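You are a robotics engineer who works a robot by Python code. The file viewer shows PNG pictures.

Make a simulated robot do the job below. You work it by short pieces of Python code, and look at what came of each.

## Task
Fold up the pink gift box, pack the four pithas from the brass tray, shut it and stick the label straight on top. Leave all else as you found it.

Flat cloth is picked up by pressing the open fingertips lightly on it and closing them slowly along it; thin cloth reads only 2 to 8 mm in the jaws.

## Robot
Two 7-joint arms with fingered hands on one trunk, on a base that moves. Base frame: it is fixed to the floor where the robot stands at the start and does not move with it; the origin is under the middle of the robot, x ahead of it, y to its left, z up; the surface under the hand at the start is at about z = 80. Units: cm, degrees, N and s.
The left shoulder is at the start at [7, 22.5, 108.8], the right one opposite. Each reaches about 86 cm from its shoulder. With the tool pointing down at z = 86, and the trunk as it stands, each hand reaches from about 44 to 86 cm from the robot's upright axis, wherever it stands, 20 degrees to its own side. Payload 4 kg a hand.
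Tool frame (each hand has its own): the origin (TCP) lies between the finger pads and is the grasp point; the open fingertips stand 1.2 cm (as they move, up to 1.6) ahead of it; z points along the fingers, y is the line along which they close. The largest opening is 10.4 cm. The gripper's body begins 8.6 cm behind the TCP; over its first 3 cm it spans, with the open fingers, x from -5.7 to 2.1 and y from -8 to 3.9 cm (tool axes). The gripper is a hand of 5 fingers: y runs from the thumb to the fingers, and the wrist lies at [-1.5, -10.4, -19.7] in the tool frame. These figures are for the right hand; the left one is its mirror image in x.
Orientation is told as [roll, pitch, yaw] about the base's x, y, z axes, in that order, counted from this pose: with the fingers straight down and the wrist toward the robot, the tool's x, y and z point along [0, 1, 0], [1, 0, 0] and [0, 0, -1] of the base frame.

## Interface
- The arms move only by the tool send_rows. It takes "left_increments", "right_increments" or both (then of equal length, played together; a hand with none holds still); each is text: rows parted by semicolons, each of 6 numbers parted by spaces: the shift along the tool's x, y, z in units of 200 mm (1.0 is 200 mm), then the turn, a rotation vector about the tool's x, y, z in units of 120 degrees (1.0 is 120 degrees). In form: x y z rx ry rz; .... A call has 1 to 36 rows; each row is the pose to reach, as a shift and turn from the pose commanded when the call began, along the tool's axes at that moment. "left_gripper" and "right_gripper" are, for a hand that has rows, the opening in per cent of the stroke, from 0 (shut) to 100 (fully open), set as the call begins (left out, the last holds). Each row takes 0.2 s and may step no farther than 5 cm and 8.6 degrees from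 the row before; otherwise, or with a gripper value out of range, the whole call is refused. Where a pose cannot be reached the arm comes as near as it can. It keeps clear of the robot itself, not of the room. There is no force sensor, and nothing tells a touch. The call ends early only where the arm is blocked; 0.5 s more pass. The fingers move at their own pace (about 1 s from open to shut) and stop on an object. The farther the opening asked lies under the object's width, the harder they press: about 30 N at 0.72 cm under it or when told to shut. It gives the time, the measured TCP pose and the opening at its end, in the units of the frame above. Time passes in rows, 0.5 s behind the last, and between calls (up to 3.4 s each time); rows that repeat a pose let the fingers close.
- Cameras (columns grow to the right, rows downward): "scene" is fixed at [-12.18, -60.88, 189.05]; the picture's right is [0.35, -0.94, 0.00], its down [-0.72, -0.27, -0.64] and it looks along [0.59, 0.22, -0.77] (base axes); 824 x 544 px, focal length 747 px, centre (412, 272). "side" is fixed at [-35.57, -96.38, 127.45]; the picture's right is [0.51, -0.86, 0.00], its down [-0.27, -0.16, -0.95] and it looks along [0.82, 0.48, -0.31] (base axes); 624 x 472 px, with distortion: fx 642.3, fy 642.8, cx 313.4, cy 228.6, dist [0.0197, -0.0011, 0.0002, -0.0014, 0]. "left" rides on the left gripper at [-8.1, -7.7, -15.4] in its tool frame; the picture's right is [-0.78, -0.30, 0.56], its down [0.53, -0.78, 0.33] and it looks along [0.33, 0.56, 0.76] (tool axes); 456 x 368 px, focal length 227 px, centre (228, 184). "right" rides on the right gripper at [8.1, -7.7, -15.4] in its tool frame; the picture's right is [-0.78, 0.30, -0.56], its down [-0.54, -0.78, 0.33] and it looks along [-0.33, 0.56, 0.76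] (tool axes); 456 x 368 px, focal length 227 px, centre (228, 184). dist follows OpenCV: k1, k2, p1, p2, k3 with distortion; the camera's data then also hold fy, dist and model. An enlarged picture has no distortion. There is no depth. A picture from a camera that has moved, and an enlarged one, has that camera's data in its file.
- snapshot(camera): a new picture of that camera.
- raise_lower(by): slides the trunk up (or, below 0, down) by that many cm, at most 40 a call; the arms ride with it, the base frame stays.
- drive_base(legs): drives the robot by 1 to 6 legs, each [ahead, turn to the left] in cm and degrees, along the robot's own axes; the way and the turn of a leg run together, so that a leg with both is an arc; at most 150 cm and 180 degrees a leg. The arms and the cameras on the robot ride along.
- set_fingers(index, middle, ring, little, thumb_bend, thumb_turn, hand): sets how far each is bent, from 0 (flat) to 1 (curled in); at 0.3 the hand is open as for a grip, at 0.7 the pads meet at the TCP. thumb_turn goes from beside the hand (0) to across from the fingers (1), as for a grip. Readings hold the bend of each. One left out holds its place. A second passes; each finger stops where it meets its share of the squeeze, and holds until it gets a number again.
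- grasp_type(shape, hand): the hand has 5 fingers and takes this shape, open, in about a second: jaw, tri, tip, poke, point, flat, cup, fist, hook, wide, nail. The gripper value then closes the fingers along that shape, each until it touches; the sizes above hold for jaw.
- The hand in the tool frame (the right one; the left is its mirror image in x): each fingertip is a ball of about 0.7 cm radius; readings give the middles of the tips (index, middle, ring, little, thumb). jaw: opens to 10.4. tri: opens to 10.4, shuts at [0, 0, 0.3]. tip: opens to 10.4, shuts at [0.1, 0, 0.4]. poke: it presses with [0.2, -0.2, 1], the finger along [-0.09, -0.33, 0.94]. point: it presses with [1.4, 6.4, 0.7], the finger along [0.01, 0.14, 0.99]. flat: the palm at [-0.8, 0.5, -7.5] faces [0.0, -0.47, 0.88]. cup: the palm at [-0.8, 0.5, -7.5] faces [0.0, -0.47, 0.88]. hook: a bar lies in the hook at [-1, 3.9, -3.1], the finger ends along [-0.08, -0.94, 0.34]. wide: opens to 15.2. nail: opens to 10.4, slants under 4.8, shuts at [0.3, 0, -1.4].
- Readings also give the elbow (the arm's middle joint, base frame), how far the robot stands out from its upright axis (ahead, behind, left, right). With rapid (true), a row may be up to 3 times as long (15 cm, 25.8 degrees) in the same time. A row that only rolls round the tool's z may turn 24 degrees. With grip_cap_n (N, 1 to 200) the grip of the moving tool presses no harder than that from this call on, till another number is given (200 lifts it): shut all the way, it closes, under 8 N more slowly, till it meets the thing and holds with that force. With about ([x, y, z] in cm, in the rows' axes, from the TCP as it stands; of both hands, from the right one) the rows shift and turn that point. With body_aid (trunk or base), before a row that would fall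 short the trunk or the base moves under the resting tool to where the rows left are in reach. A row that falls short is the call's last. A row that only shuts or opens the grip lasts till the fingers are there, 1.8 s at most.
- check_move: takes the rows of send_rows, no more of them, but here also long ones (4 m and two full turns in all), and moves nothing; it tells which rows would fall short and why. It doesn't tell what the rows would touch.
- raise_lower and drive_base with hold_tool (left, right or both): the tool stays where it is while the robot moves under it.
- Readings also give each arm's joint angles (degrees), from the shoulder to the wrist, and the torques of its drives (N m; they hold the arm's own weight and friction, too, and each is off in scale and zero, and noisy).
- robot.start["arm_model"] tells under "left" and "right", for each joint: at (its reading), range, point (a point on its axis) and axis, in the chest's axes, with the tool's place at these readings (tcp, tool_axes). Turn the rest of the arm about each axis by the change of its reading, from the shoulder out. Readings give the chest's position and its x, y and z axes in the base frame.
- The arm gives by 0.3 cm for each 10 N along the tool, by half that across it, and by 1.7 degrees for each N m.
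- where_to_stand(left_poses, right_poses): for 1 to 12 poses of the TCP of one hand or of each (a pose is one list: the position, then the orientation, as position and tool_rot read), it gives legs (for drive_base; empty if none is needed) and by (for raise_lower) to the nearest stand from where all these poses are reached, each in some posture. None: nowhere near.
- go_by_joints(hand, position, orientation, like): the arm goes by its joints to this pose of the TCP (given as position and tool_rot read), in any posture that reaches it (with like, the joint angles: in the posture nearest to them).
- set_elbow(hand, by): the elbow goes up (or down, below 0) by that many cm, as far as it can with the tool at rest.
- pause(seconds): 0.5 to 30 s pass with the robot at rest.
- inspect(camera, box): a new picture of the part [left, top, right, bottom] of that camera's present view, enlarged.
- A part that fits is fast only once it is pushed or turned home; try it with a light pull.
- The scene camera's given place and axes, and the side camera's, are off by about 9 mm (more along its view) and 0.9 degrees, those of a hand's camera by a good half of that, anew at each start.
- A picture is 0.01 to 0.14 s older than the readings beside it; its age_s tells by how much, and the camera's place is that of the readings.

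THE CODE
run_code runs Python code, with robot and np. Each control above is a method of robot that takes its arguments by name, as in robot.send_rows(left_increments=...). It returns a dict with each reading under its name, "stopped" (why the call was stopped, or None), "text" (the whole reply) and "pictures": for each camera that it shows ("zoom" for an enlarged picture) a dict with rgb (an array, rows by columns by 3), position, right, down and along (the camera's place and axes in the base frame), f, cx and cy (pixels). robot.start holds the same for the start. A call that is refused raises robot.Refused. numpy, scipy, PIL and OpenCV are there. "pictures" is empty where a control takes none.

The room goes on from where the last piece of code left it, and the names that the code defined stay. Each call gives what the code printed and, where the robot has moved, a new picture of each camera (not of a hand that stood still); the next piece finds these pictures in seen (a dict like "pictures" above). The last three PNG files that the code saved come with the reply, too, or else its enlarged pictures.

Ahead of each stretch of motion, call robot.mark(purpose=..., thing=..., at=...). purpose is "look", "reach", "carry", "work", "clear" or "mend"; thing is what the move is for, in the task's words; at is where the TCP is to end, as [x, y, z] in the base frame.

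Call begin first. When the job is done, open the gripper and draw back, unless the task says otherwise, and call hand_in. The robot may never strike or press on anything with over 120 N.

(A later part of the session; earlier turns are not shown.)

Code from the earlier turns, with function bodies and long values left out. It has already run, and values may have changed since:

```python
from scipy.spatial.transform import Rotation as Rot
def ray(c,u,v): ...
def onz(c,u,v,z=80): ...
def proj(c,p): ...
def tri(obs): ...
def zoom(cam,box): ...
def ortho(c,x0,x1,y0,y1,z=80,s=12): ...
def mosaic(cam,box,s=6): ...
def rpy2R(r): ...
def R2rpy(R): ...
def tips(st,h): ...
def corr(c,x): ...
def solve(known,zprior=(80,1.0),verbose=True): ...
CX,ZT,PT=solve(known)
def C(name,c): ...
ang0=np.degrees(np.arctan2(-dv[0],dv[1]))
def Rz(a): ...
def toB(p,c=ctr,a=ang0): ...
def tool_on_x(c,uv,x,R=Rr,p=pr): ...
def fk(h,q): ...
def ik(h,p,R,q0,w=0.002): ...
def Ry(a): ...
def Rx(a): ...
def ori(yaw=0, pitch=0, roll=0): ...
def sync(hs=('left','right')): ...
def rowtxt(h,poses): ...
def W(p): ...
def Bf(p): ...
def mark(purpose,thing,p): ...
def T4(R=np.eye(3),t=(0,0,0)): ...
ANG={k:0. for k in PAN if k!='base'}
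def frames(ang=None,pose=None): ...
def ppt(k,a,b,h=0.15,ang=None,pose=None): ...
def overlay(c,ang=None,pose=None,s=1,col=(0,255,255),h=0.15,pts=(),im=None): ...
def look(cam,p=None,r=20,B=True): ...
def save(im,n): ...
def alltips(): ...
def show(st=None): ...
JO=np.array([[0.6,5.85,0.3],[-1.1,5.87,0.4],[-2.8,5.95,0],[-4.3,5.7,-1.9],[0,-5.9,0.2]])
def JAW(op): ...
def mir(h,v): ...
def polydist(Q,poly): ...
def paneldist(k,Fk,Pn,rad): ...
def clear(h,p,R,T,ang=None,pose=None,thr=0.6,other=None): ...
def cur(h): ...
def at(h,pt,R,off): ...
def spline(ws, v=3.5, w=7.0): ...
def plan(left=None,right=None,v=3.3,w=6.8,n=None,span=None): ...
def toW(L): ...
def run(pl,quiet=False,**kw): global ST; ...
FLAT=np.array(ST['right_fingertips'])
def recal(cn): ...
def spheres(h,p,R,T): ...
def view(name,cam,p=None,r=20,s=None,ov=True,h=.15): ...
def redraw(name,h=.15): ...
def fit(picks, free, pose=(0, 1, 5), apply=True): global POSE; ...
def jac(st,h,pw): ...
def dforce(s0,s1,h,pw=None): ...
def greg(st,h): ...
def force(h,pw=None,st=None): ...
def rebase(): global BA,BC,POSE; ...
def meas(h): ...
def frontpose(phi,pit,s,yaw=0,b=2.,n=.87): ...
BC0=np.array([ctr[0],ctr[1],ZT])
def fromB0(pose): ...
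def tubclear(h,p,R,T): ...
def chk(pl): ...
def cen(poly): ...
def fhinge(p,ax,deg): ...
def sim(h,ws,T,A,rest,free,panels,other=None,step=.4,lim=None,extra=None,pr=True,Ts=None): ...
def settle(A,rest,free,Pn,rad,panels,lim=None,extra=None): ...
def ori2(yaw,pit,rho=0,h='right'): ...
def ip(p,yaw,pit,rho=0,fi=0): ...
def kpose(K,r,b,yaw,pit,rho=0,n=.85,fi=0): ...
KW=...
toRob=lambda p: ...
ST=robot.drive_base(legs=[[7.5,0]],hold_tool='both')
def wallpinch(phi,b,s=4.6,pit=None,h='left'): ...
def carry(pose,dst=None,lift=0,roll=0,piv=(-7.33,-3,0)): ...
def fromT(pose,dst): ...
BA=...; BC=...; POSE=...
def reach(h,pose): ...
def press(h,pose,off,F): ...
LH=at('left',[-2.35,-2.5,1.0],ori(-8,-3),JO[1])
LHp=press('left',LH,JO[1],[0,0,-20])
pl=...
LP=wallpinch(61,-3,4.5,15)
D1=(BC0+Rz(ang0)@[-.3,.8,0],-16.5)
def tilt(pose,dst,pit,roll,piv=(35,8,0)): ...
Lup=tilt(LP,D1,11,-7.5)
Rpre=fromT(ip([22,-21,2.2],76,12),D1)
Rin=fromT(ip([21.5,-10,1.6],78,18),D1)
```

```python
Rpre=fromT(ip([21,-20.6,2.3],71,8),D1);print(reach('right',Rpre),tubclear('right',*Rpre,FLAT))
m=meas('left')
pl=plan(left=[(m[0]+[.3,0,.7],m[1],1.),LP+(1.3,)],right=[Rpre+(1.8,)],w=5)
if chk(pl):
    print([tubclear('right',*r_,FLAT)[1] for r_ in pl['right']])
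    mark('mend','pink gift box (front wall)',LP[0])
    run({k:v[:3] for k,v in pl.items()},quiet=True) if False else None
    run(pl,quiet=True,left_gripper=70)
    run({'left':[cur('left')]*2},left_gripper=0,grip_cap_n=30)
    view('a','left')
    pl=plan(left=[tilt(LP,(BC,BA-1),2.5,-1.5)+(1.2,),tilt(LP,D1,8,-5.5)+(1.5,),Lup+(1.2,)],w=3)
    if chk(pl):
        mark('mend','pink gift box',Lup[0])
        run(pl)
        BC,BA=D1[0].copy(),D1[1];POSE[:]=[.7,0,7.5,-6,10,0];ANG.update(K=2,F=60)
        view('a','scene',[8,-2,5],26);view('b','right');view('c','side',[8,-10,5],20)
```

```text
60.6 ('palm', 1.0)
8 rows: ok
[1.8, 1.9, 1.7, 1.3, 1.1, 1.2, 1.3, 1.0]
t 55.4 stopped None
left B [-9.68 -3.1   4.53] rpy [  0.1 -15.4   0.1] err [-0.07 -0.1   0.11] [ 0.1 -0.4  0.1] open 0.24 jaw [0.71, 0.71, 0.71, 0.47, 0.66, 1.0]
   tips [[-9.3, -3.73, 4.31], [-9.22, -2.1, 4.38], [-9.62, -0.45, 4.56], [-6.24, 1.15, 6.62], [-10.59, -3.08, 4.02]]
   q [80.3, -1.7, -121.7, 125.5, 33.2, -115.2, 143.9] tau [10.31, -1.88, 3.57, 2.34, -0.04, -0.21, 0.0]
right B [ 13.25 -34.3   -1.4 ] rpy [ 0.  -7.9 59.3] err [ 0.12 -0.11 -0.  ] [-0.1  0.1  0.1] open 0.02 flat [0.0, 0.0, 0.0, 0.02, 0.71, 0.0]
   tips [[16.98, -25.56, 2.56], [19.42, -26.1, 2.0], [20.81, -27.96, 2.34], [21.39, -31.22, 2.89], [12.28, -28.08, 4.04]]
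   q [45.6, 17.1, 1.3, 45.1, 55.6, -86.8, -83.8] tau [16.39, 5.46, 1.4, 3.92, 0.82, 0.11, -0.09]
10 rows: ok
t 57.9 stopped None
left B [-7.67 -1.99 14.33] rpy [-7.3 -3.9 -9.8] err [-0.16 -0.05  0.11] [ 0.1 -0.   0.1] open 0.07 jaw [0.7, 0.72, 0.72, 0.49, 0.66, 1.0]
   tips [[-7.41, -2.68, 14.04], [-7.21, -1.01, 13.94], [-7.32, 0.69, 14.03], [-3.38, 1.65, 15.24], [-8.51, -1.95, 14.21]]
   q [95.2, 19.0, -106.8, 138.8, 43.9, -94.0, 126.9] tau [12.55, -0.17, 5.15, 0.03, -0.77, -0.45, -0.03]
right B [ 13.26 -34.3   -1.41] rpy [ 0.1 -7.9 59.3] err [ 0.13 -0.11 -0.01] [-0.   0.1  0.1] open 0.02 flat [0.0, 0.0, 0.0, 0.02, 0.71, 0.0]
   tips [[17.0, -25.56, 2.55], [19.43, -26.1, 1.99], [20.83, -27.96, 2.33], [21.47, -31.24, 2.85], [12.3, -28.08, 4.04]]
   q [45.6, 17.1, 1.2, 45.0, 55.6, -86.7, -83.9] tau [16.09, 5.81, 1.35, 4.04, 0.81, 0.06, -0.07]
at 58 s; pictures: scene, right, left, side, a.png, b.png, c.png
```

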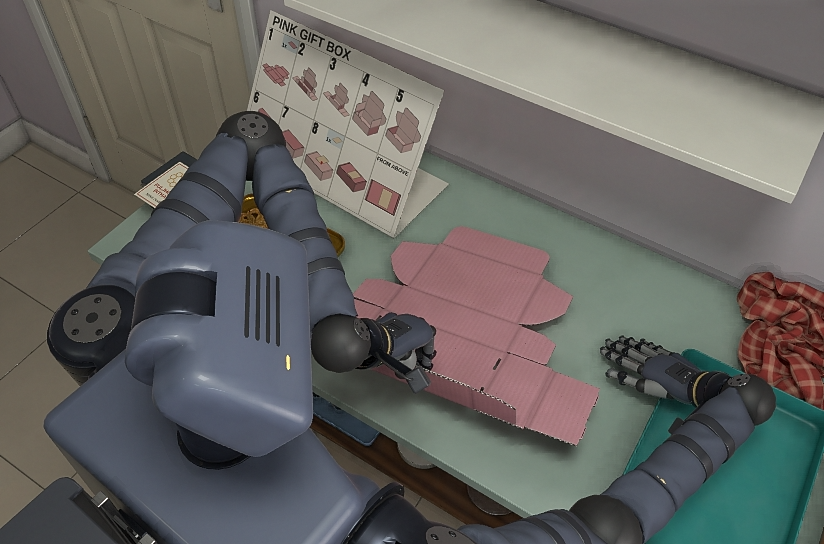

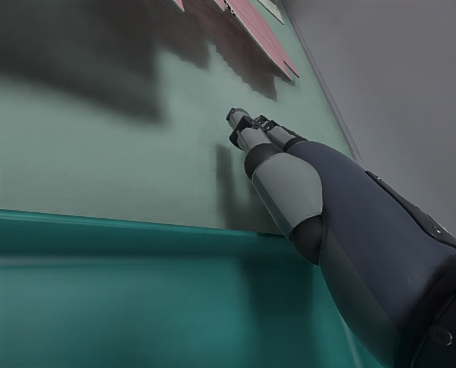

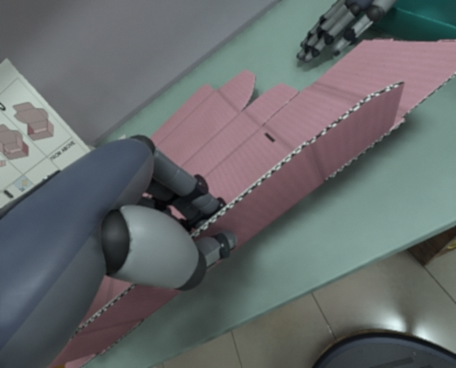

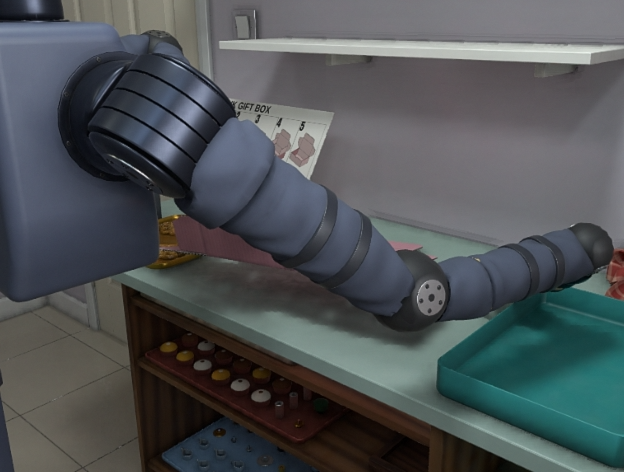

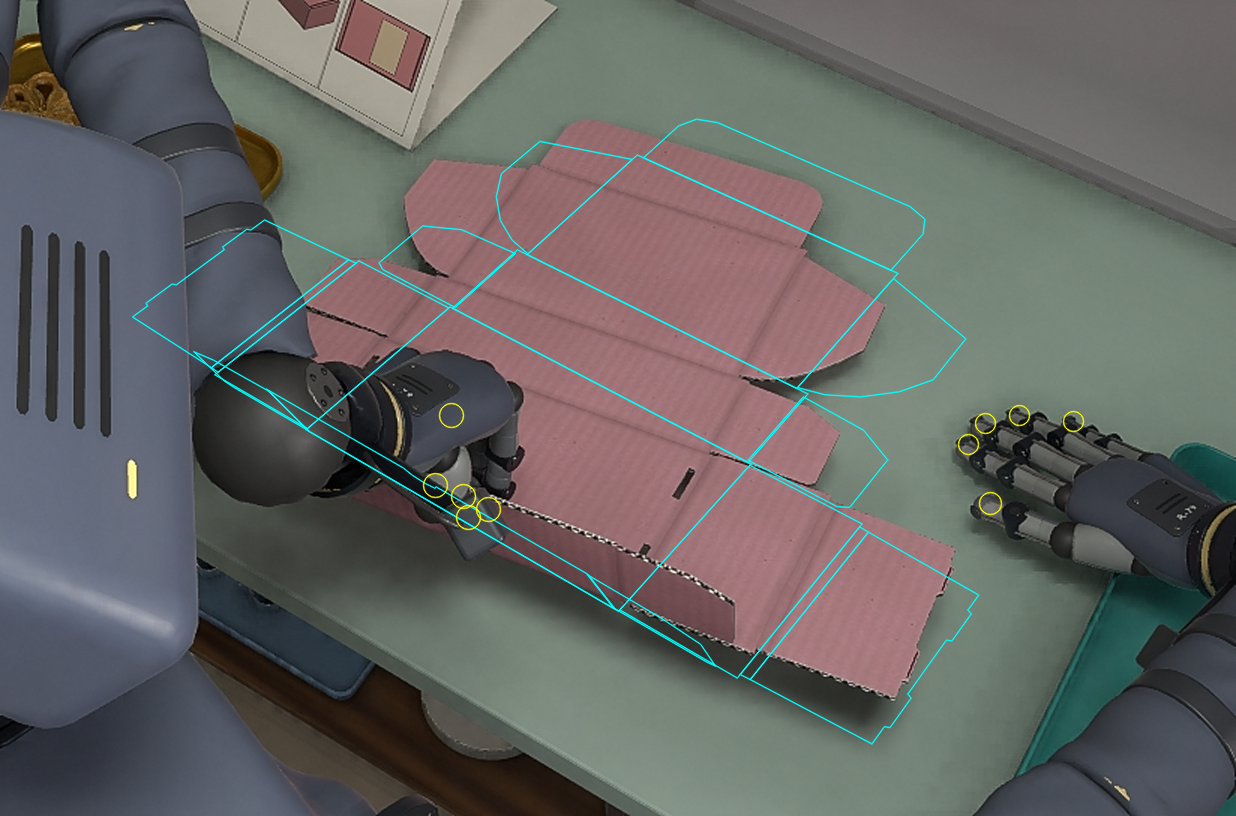

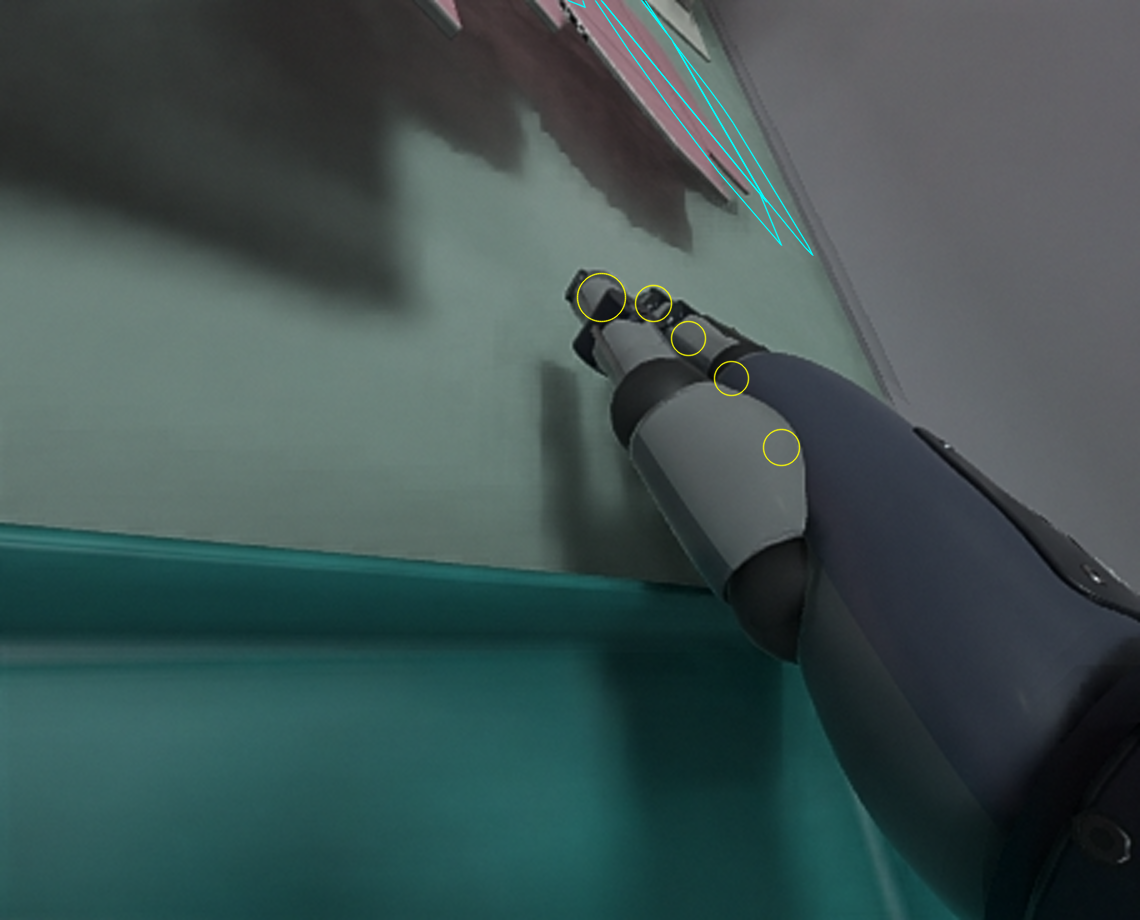

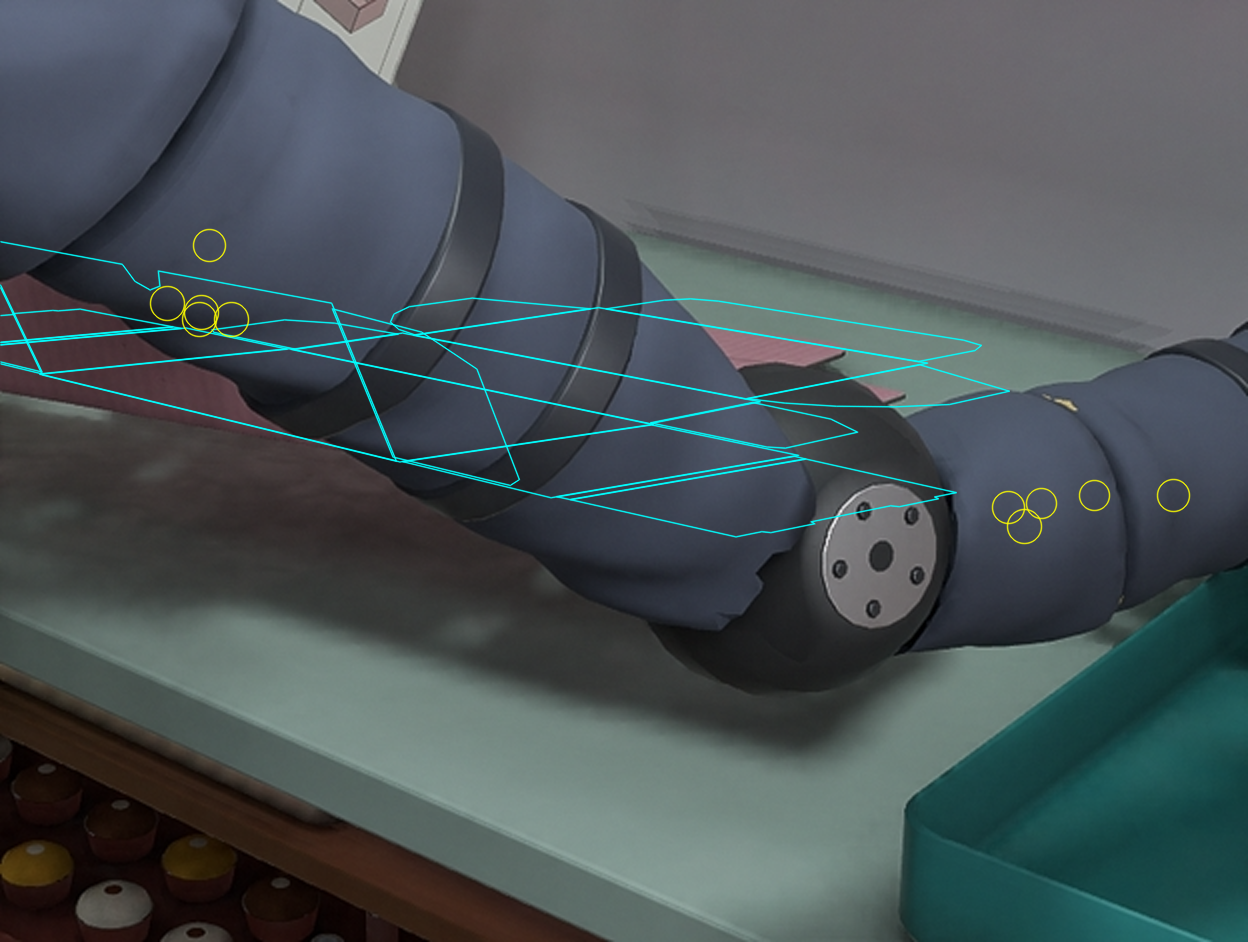

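```python
POSE[:]=[0,3,7,-3,11,10]
fit([('a','wR',(25.43,-17),(884,305)),('a','wR',(20.7,-17.03),(863,350)),('a','lid',(28.45,-10.5),(807,252)),('a','lid',(14.8,-10.5),(741,378)),('a','lid',(28.45,10.5),(534,165)),('a','lid',(14.8,10.5),(450,276)),('a','wL',(25.43,17),(434,159)),('a','wL',(20.7,17.03),(404,199)),
('a','base',(7.33,11.35),(388,336)),('a','base',(7.33,-11.35),(709,451)),('a','eKR',(12.72,-17.97),(839,435)),('a','iR',(6.5,-27.03),(955,550)),('a','iR',(-6.5,-27.03),(894,696)),('a','base',(5.25,-10.7),(688,467)),('a','eFR',(-12.78,-17.97,.15),(734,602)),
('b','wR',(25.43,-17),(733,203)),('b','iR',(6.5,-27.03),(460,28)),('c','wR',(25.43,-17),(904,394))],['F','K','lid','tuck'],pose=range(6))
rebase();show();print(ST['left_elbow'],ST['right_elbow'])
for k,q in [('wR',(25.43,-17)),('wR',(20.7,-17.03)),('lid',(21,-10.5)),('eKR',(12.72,-17.97)),('iR',(6.5,-27)),('base',(-7.33,0)),('wL',(25,17)),('tuck',(35,8))]: print(k,q,ppt(k,*q,0).round(2))
print('table edge',Bf([42.71,-15.43,ZT]).round(1),Bf([34.97,-56.88,ZT]).round(1),'robot',Bf(ST['chest position']).round(1))
print([reach('right',k) for k in KW],reach('right',ip([21.5,-10,1.6],76,18)))
```

```text
pose [-1.06  1.15  7.02 -4.37 15.16 10.43] {'F': 70.8, 'K': 2.7, 'lid': 4.4, 'tuck': 0.0} res [0.08 0.06 0.16 0.18 0.17 0.09 0.16 0.04 0.06 0.12 0.09 0.11 0.02 0.08
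 0.03 0.42 0.25 0.16]
box [ 49.65 -40.09  79.79] -6.07
t 57.9 stopped None
left B [-7.29 -2.27 14.33] rpy [-7.3 -3.9 -8.4] err [-0.16 -0.05  0.11] [ 0.1 -0.   0.1] open 0.07 jaw [0.7, 0.72, 0.72, 0.49, 0.66, 1.0]
   tips [[-7.01, -2.96, 14.04], [-6.85, -1.28, 13.94], [-7.0, 0.41, 14.03], [-3.08, 1.47, 15.24], [-8.13, -2.26, 14.21]]
   q [95.2, 19.0, -106.8, 138.8, 43.9, -94.0, 126.9] tau [12.55, -0.17, 5.15, 0.03, -0.77, -0.45, -0.03]
right B [ 14.43 -34.07  -1.41] rpy [ 0.1 -7.9 60.7] err [ 0.14 -0.11 -0.01] [-0.   0.1  0.1] open 0.02 flat [0.0, 0.0, 0.0, 0.02, 0.71, 0.0]
   tips [[17.95, -25.23, 2.55], [20.4, -25.71, 1.99], [21.84, -27.53, 2.33], [22.56, -30.8, 2.85], [13.32, -27.87, 4.04]]
   q [45.6, 17.1, 1.2, 45.0, 55.6, -86.7, -83.9] tau [16.09, 5.81, 1.35, 4.04, 0.81, 0.06, -0.07]
[52.14, -12.68, 120.72] [27.04, -71.56, 97.56]
wR (25.43, -17) [ 25.25 -16.82   3.26]
wR (20.7, -17.03) [ 20.57 -16.9    3.92]
lid (21, -10.5) [ 20.74 -10.38   3.4 ]
eKR (12.72, -17.97) [ 12.7  -17.9    5.26]
iR (6.5, -27) [  6.81 -26.92   7.31]
base (-7.33, 0) [-7.08  0.    8.94]
wL (25, 17) [24.15 17.07  0.82]
tuck (35, 8) [34.23  8.2   0.08]
table edge [-9.5 23.8  0. ] [-12.8 -18.2   0. ] robot [-44.1   3.2  38.2]
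[64.4, 63.4, 64.5, 64.8, 64.0, 64.5, 63.5, 62.1, 59.6, 56.9, 55.4, 54.9] 66.3
at 58 s; pictures: none, as the robot has not moved
```

```python
mark('reach','pink gift box (lid)',cur('right')[0])
ST=robot.drive_base(legs=[[1,10]],hold_tool='both');show();print(ST['robot x, y, heading'],ST['left_elbow'],ST['right_elbow'])
sync()
print([reach('right',k) for k in KW],reach('right',ip([21.5,-10,1.6],76,18)))
for a0,b,yaw,pit,hh in [(20,-14,76,18,1.3),(20,-12,76,20,1.3),(19.5,-10,78,20,1.3),(19.5,-10,78,24,1.6),(19,-9,80,24,1.5)]:
    k=ip([a0,b,hh],yaw,pit);print(a0,b,pit,clear('right',*k,FLAT,thr=1.2),tubclear('right',*k,FLAT),reach('right',k))
view('a','scene',[8,-2,5],26)
```

```text
t 60.4 stopped None
left B [-7.25 -2.45 14.21] rpy [-7.4 -3.7 -8.3] err [-0.12 -0.23 -0.01] [0.  0.2 0.2] open 0.08 jaw [0.7, 0.72, 0.72, 0.5, 0.66, 1.0]
   tips [[-6.97, -3.13, 13.92], [-6.81, -1.46, 13.81], [-6.9, 0.22, 14.01], [-3.09, 1.29, 15.08], [-8.09, -2.44, 14.09]]
   q [95.3, 10.1, -104.6, 133.3, 44.8, -89.9, 122.0] tau [12.13, -0.2, 5.32, 0.05, -0.85, -0.28, -0.01]
right B [ 14.38 -34.14  -1.46] rpy [-0.3 -8.1 60.9] err [ 0.09 -0.18 -0.06] [-0.1 -0.3  0.3] open 0.02 flat [0.0, 0.0, 0.0, 0.04, 0.71, 0.0]
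   tips [[17.85, -25.3, 2.52], [20.31, -25.77, 1.98], [21.75, -27.59, 2.33], [22.27, -30.95, 2.77], [13.22, -27.95, 3.98]]
   q [30.6, 26.7, 11.3, 62.8, 60.9, -90.7, -78.2] tau [13.63, 11.24, 1.86, 3.47, 0.8, 0.23, -0.09]
[7.18, -32.25, -6.0] [49.13, -10.25, 120.13] [26.52, -72.21, 93.26]
[60.1, 59.0, 60.2, 60.5, 59.6, 59.9, 58.7, 57.3, 54.7, 52.1, 50.5, 50.1] 62.0
20 -14 18 {'wR': ('middle', 0.16), 'table': ('index_tip', 0.6)} ('wrist', 1.9) 61.9
20 -12 20 {'wR': ('middle', -0.25), 'table': ('little_tip', 0.59)} ('wrist', 1.5) 61.8
19.5 -10 20 {'lid': ('middle', 0.58), 'iR': ('cam', 0.28), 'wR': ('ring', -0.67), 'table': ('little_tip', 0.59)} ('wrist', 1.9) 61.6
19.5 -10 24 {'lid': ('middle', 0.3), 'iR': ('cam', 0.59), 'wR': ('middle', -0.49), 'table': ('little_tip', 0.71)} ('wrist', 0.3) 62.3
19 -9 24 {'lid': ('middle', 0.25), 'iR': ('cam', 0.09), 'wR': ('ring', -0.63), 'table': ('little_tip', 0.61)} ('wrist', 0.5) 62.4
at 60 s; pictures: scene, side, a.png
```

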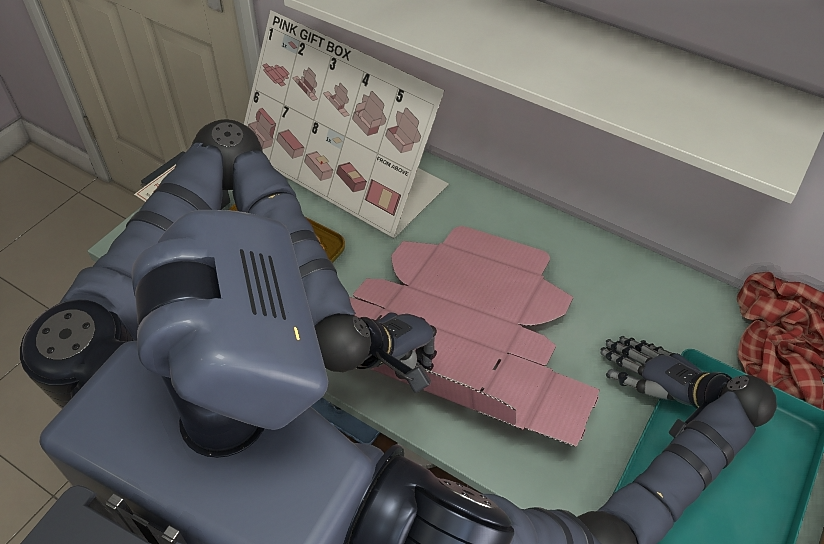

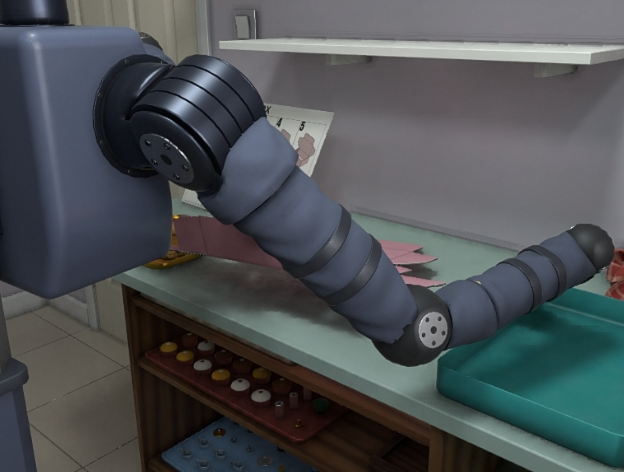

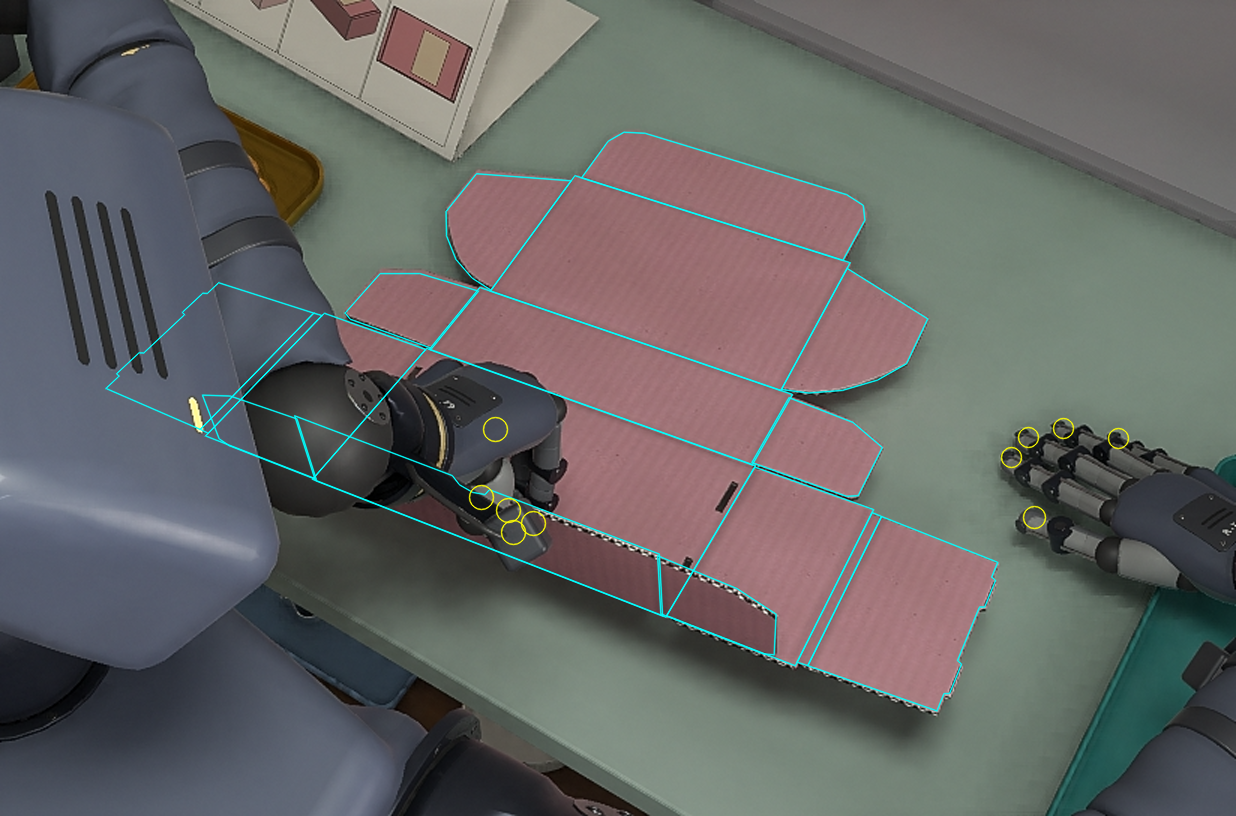

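```python
mark('reach','pink gift box (lid)',ip([20,-10.5,1.3],83,21)[0])
ST=robot.set_elbow(hand='right',by=10);print(ST['right_elbow'],ST['stopped']);show()
piv=np.array([34.2,8,0]);Q=Ry(4.2)
p,R=cur('left');L4=(piv+Q@(p-piv),Q@Rx(-1)@R)
Pn=POSE.copy();Pn[:3]=piv+Q@(POSE[:3]-piv);Pn[3:]=Rot.from_matrix(Q@Rot.from_euler('xyz',POSE[3:],degrees=True).as_matrix()).as_euler('xyz',degrees=True)
pl=plan(left=[L4+(1,)],right=[ip([19.6,-19,1.7],72,15)+(1.8,),ip([20,-14.5,1.3],79,20)+(1.5,),ip([20,-10.5,1.25],83,21)+(1.2,)],span={'left':(0,.45)},w=4)
for r_ in pl['right']: print(clear('right',*r_,FLAT,pose=Pn,thr=1),tubclear('right',*r_,FLAT),reach('right',r_))
ok=chk(pl)
```

```text
[23.91, -82.34, 102.62] None
t 62.2 stopped None
left B [-7.25 -2.43 14.2 ] rpy [-7.4 -3.7 -8.4] err [-0.    0.02 -0.01] [ 0.  -0.  -0.1] open 0.08 jaw [0.71, 0.72, 0.72, 0.5, 0.66, 1.0]
   tips [[-6.98, -3.11, 13.91], [-6.81, -1.44, 13.8], [-6.82, 0.18, 13.87], [-3.08, 1.31, 15.07], [-8.14, -2.31, 14.02]]
   q [95.4, 10.1, -104.6, 133.4, 44.8, -89.8, 122.0] tau [12.67, -0.29, 5.81, -0.14, -0.74, -0.33, -0.06]
right B [ 14.39 -34.13  -1.44] rpy [-0.3 -8.  60.8] err [0.01 0.01 0.02] [-0.1  0.  -0.1] open 0.02 flat [0.0, 0.0, 0.0, 0.03, 0.71, 0.0]
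   tips [[17.88, -25.29, 2.53], [20.34, -25.76, 1.98], [21.78, -27.59, 2.33], [22.36, -30.84, 2.85], [13.24, -27.93, 3.99]]
   q [41.0, 53.2, -45.1, 62.8, 108.7, -61.6, -75.3] tau [12.18, 12.72, 5.55, 1.46, 0.77, 0.19, -0.17]
{} ('thumbbase', 1.1) 57.4
{} ('thumbbase', 1.1) 58.3
{} ('thumbbase', 0.9) 59.3
{} ('thumbbase', 1.2) 60.2
{} ('thumbbase', 1.9) 61.0
{'table': ('index_tip', 0.86)} ('palm', 1.8) 61.8
{'table': ('index_tip', 0.69)} ('wrist', 1.5) 62.5
{'table': ('index_tip', 0.58)} ('wrist', 1.1) 63.2
{'table': ('little_tip', 0.58)} ('cam', 0.9) 63.7
{'wR': ('middle', 0.94), 'table': ('little_tip', 0.52)} ('wrist', 1.0) 63.9
{'wR': ('ring', 0.66), 'table': ('little_tip', 0.49)} ('wrist', 1.2) 64.0
{'wR': ('ring', 0.39), 'table': ('little_tip', 0.48)} ('wrist', 1.3) 64.2
{'wR': ('ring', 0.2), 'table': ('little_tip', 0.49)} ('wrist', 1.3) 64.3
13 rows: ok
at 62 s; pictures: scene, side
```

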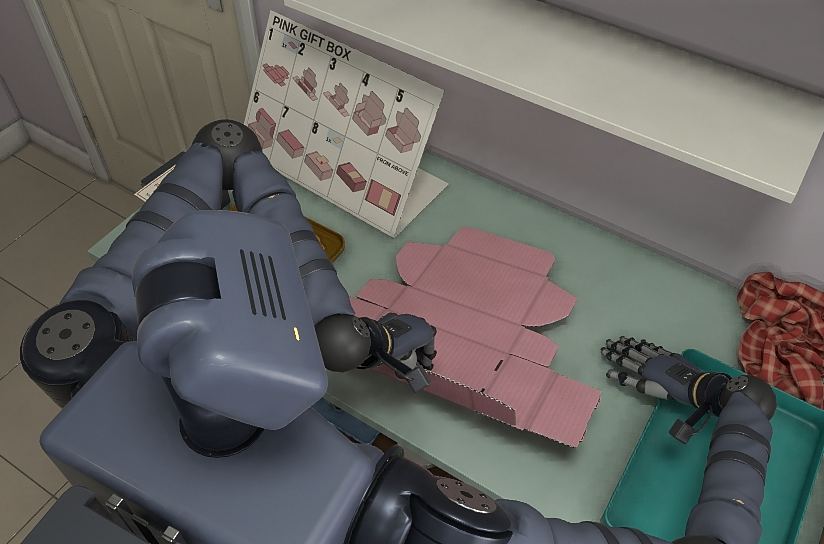

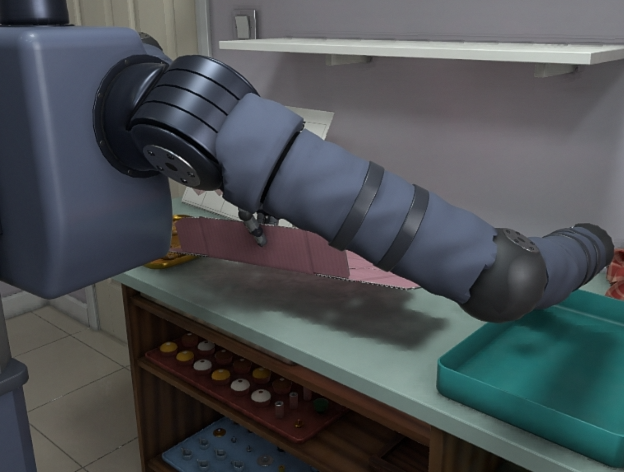

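```python
pl=plan(left=[L4+(1,)],right=[ip([19.3,-19.5,1.8],71,14)+(1.8,),ip([19.5,-15,1.3],77,19)+(1.5,),ip([19.5,-11,1.2],80,20)+(1.2,)],span={'left':(0,.45)},w=4)
print(reach('right',pl['right'][-1]))
if chk(pl):
    run(pl);POSE=Pn.copy();POSE[5]-=1.2;POSE[1]-=.15
    view('a','scene',[8,-2,5],26);view('b','right');view('c','left')
```

```text
62.6
12 rows: ok
t 65.0 stopped None
left B [-6.11 -2.48 17.22] rpy [-9.   0.  -8.3] err [-0.01 -0.03  0.01] [-0.  -0.3 -0.1] open 0.05 jaw [0.71, 0.71, 0.72, 0.5, 0.66, 1.0]
   tips [[-5.74, -3.1, 16.95], [-5.7, -1.31, 16.7], [-5.71, 0.13, 16.82], [-1.9, 1.27, 17.73], [-7.01, -2.37, 17.1]]
   q [97.5, 14.0, -98.8, 131.3, 53.1, -86.1, 116.1] tau [12.4, 0.12, 5.7, -0.63, -0.76, -0.1, -0.02]
right B [ 19.3  -19.22  -4.29] rpy [  0.1 -19.9  79.9] err [0.06 0.07 0.03] [-0.1  0.1 -0.1] open 0.02 flat [0.0, 0.0, 0.0, 0.03, 0.71, 0.0]
   tips [[19.55, -10.73, 1.54], [22.03, -10.28, 1.16], [23.99, -11.58, 1.3], [25.6, -14.51, 1.26], [16.0, -14.95, 2.05]]
   q [51.7, 27.2, -45.4, 32.9, 111.2, -74.9, -99.3] tau [16.67, 5.81, 3.13, 1.93, 0.89, -0.22, -0.18]
at 65 s; pictures: scene, right, left, side, a.png, b.png, c.png
```

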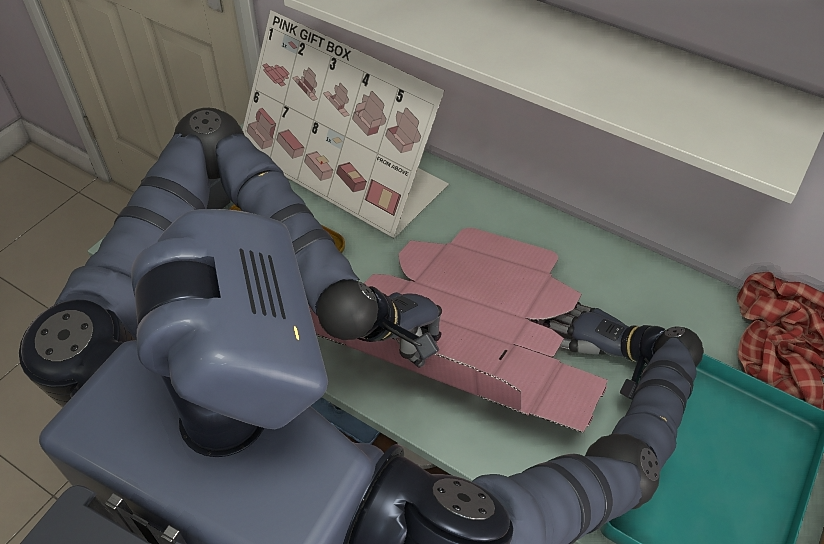

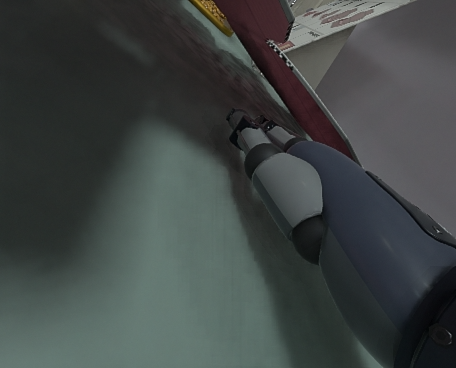

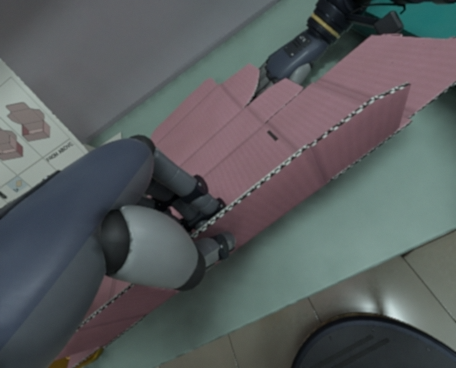

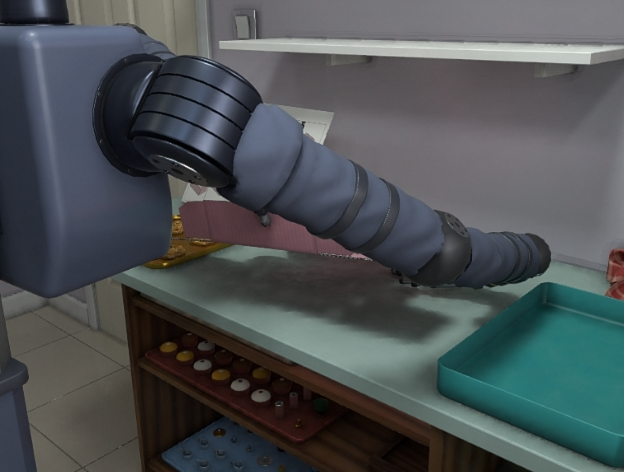

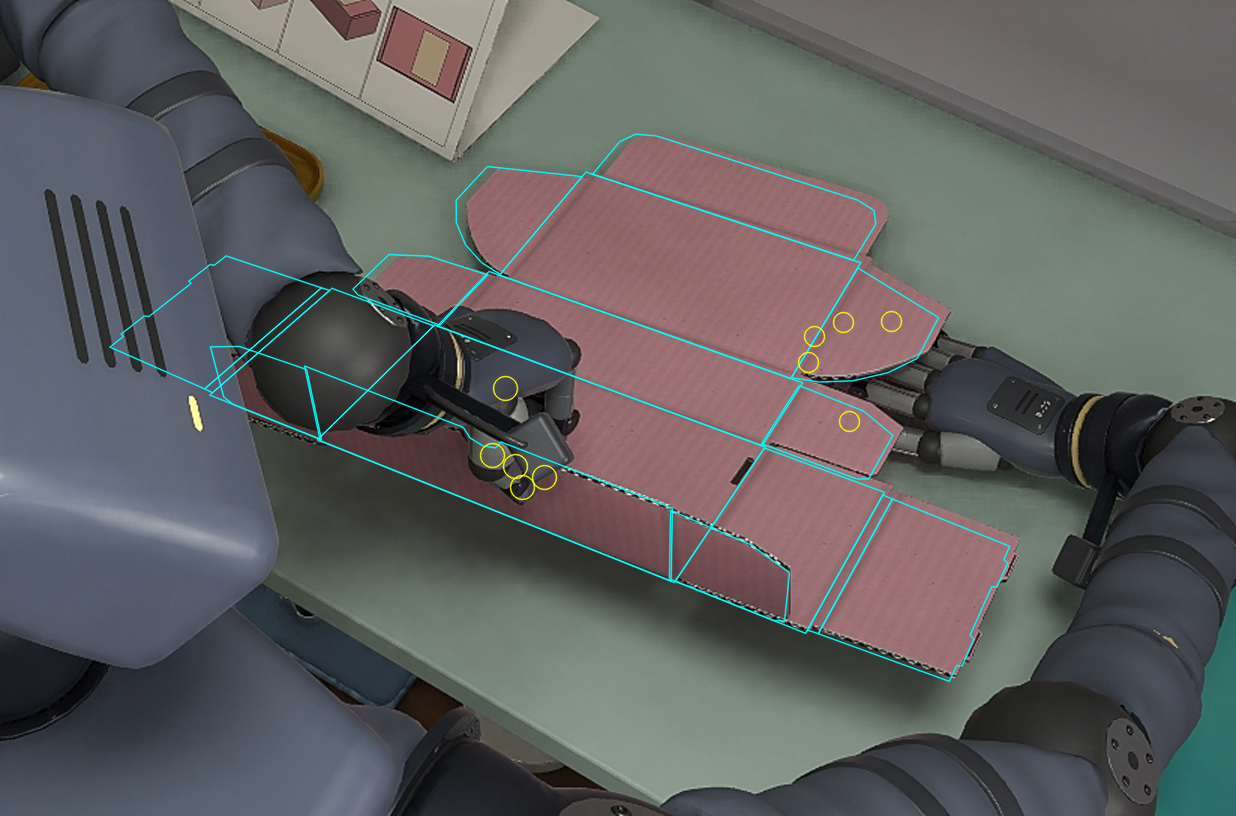

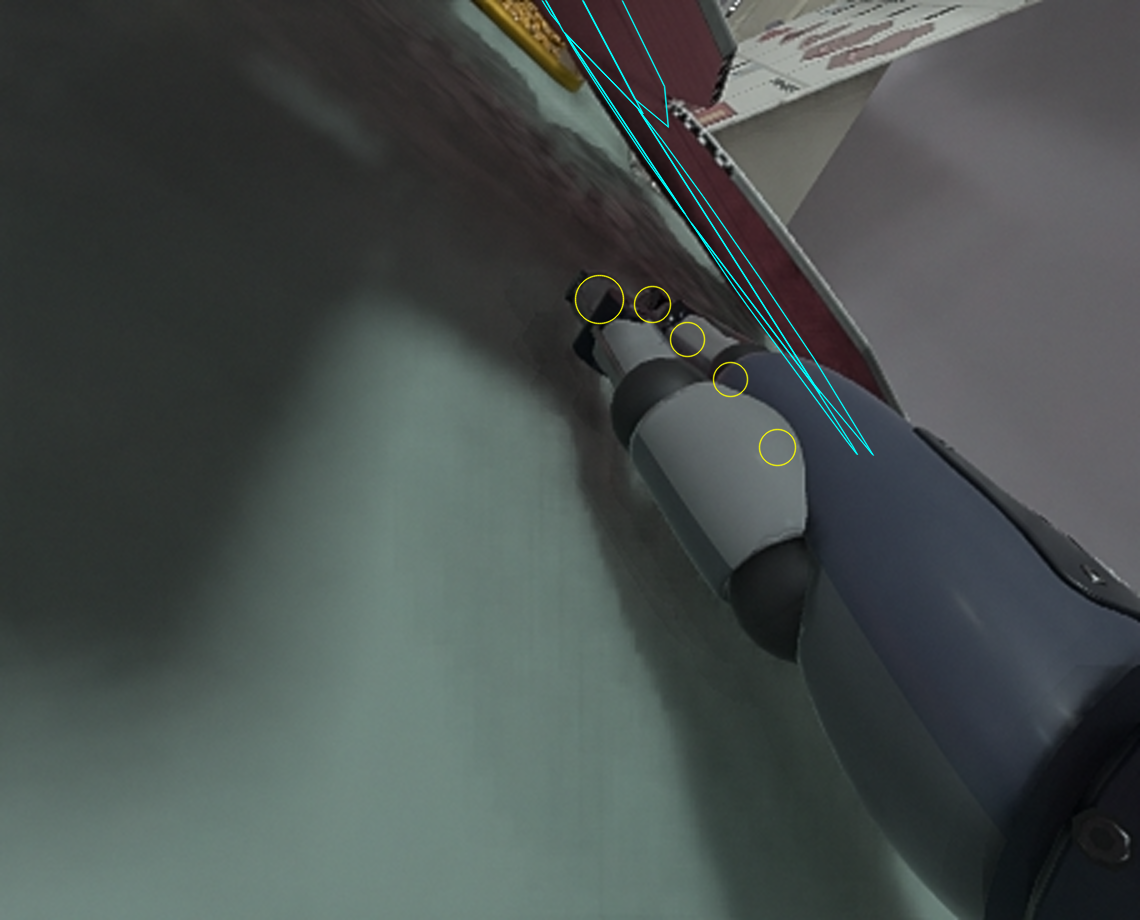

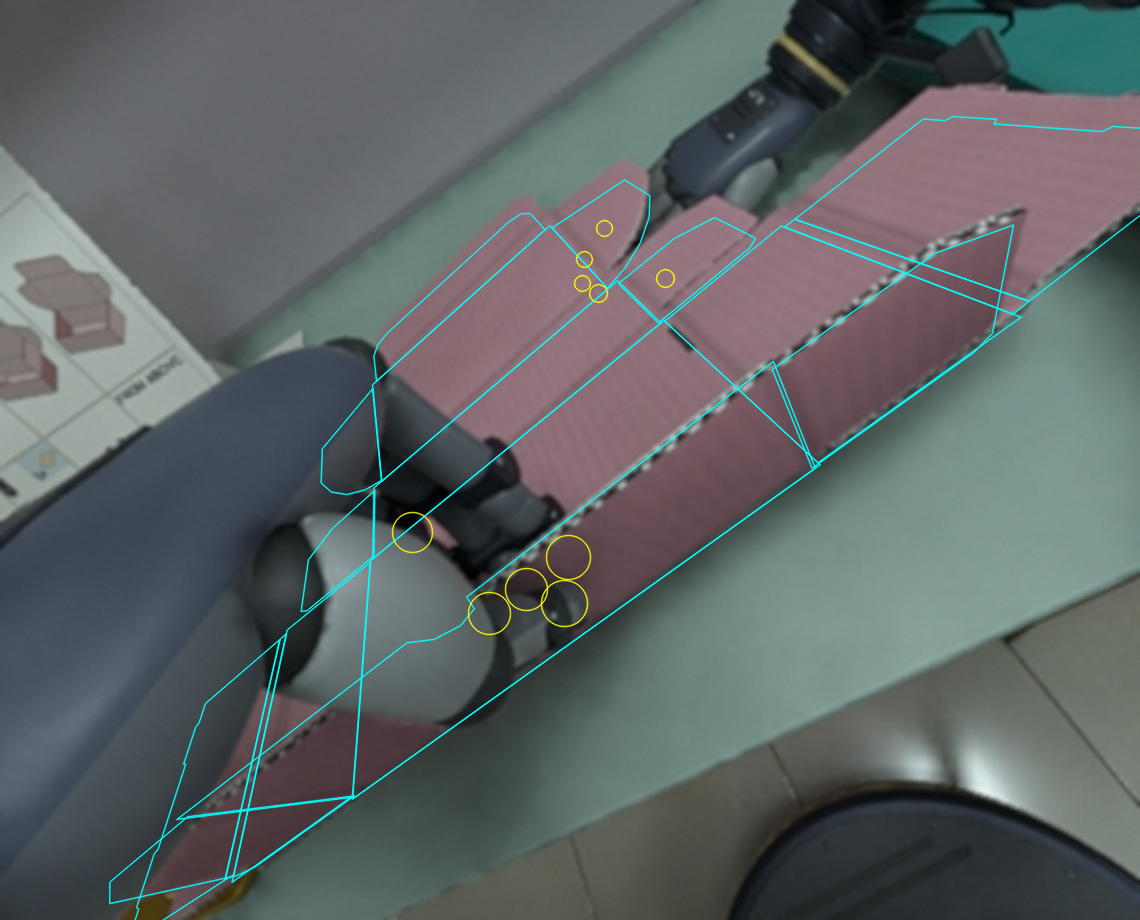

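```python
Ld=(np.array([-8.5,-2.9,4.5]),Rz(-8)@Rx(-2.5)@ori(0,17))
p,R=cur('left')
pl=plan(left=[(np.array([-8.1,-2.7,9]),Rz(-8)@Rx(-5)@ori(0,11),2.),Ld+(1.1,)],w=4)
if chk(pl):
    mark('carry','pink gift box',Ld[0])
    run(pl)
    POSE[:]=[1,-.4,.9,-2,-6,-2];ANG.update(K=2,lid=0,wR=5,F=62)
    view('a','scene',[8,-2,5],26);view('b','right');view('c','left')
```

```text
10 rows: ok
t 67.5 stopped None
left B [-8.55 -3.    4.91] rpy [ -2.6 -17.6  -7.5] err [-0.05 -0.1   0.41] [-0.1 -0.6 -0.3] open 0.04 jaw [0.71, 0.72, 0.72, 0.5, 0.66, 1.0]
   tips [[-8.34, -3.64, 4.78], [-8.05, -1.79, 4.61], [-8.14, -0.36, 4.81], [-4.87, 0.79, 6.95], [-9.52, -2.79, 4.46]]
   q [79.7, -2.1, -122.5, 126.8, 18.2, -106.2, 130.3] tau [9.55, -1.13, 2.75, 0.35, -0.19, -0.39, -0.04]
right B [ 19.29 -19.22  -4.28] rpy [  0.1 -19.9  79.8] err [0.05 0.07 0.04] [-0.1  0.1 -0.2] open 0.02 flat [0.0, 0.0, 0.0, 0.06, 0.71, 0.0]
   tips [[19.55, -10.73, 1.55], [22.04, -10.28, 1.17], [23.99, -11.58, 1.31], [25.54, -14.62, 1.05], [16.0, -14.95, 2.06]]
   q [51.8, 27.0, -45.4, 32.4, 111.2, -75.0, -99.5] tau [16.94, 5.58, 3.23, 2.15, 0.98, -0.35, -0.18]
at 67 s; pictures: scene, left, side, a.png, b.png, c.png
```

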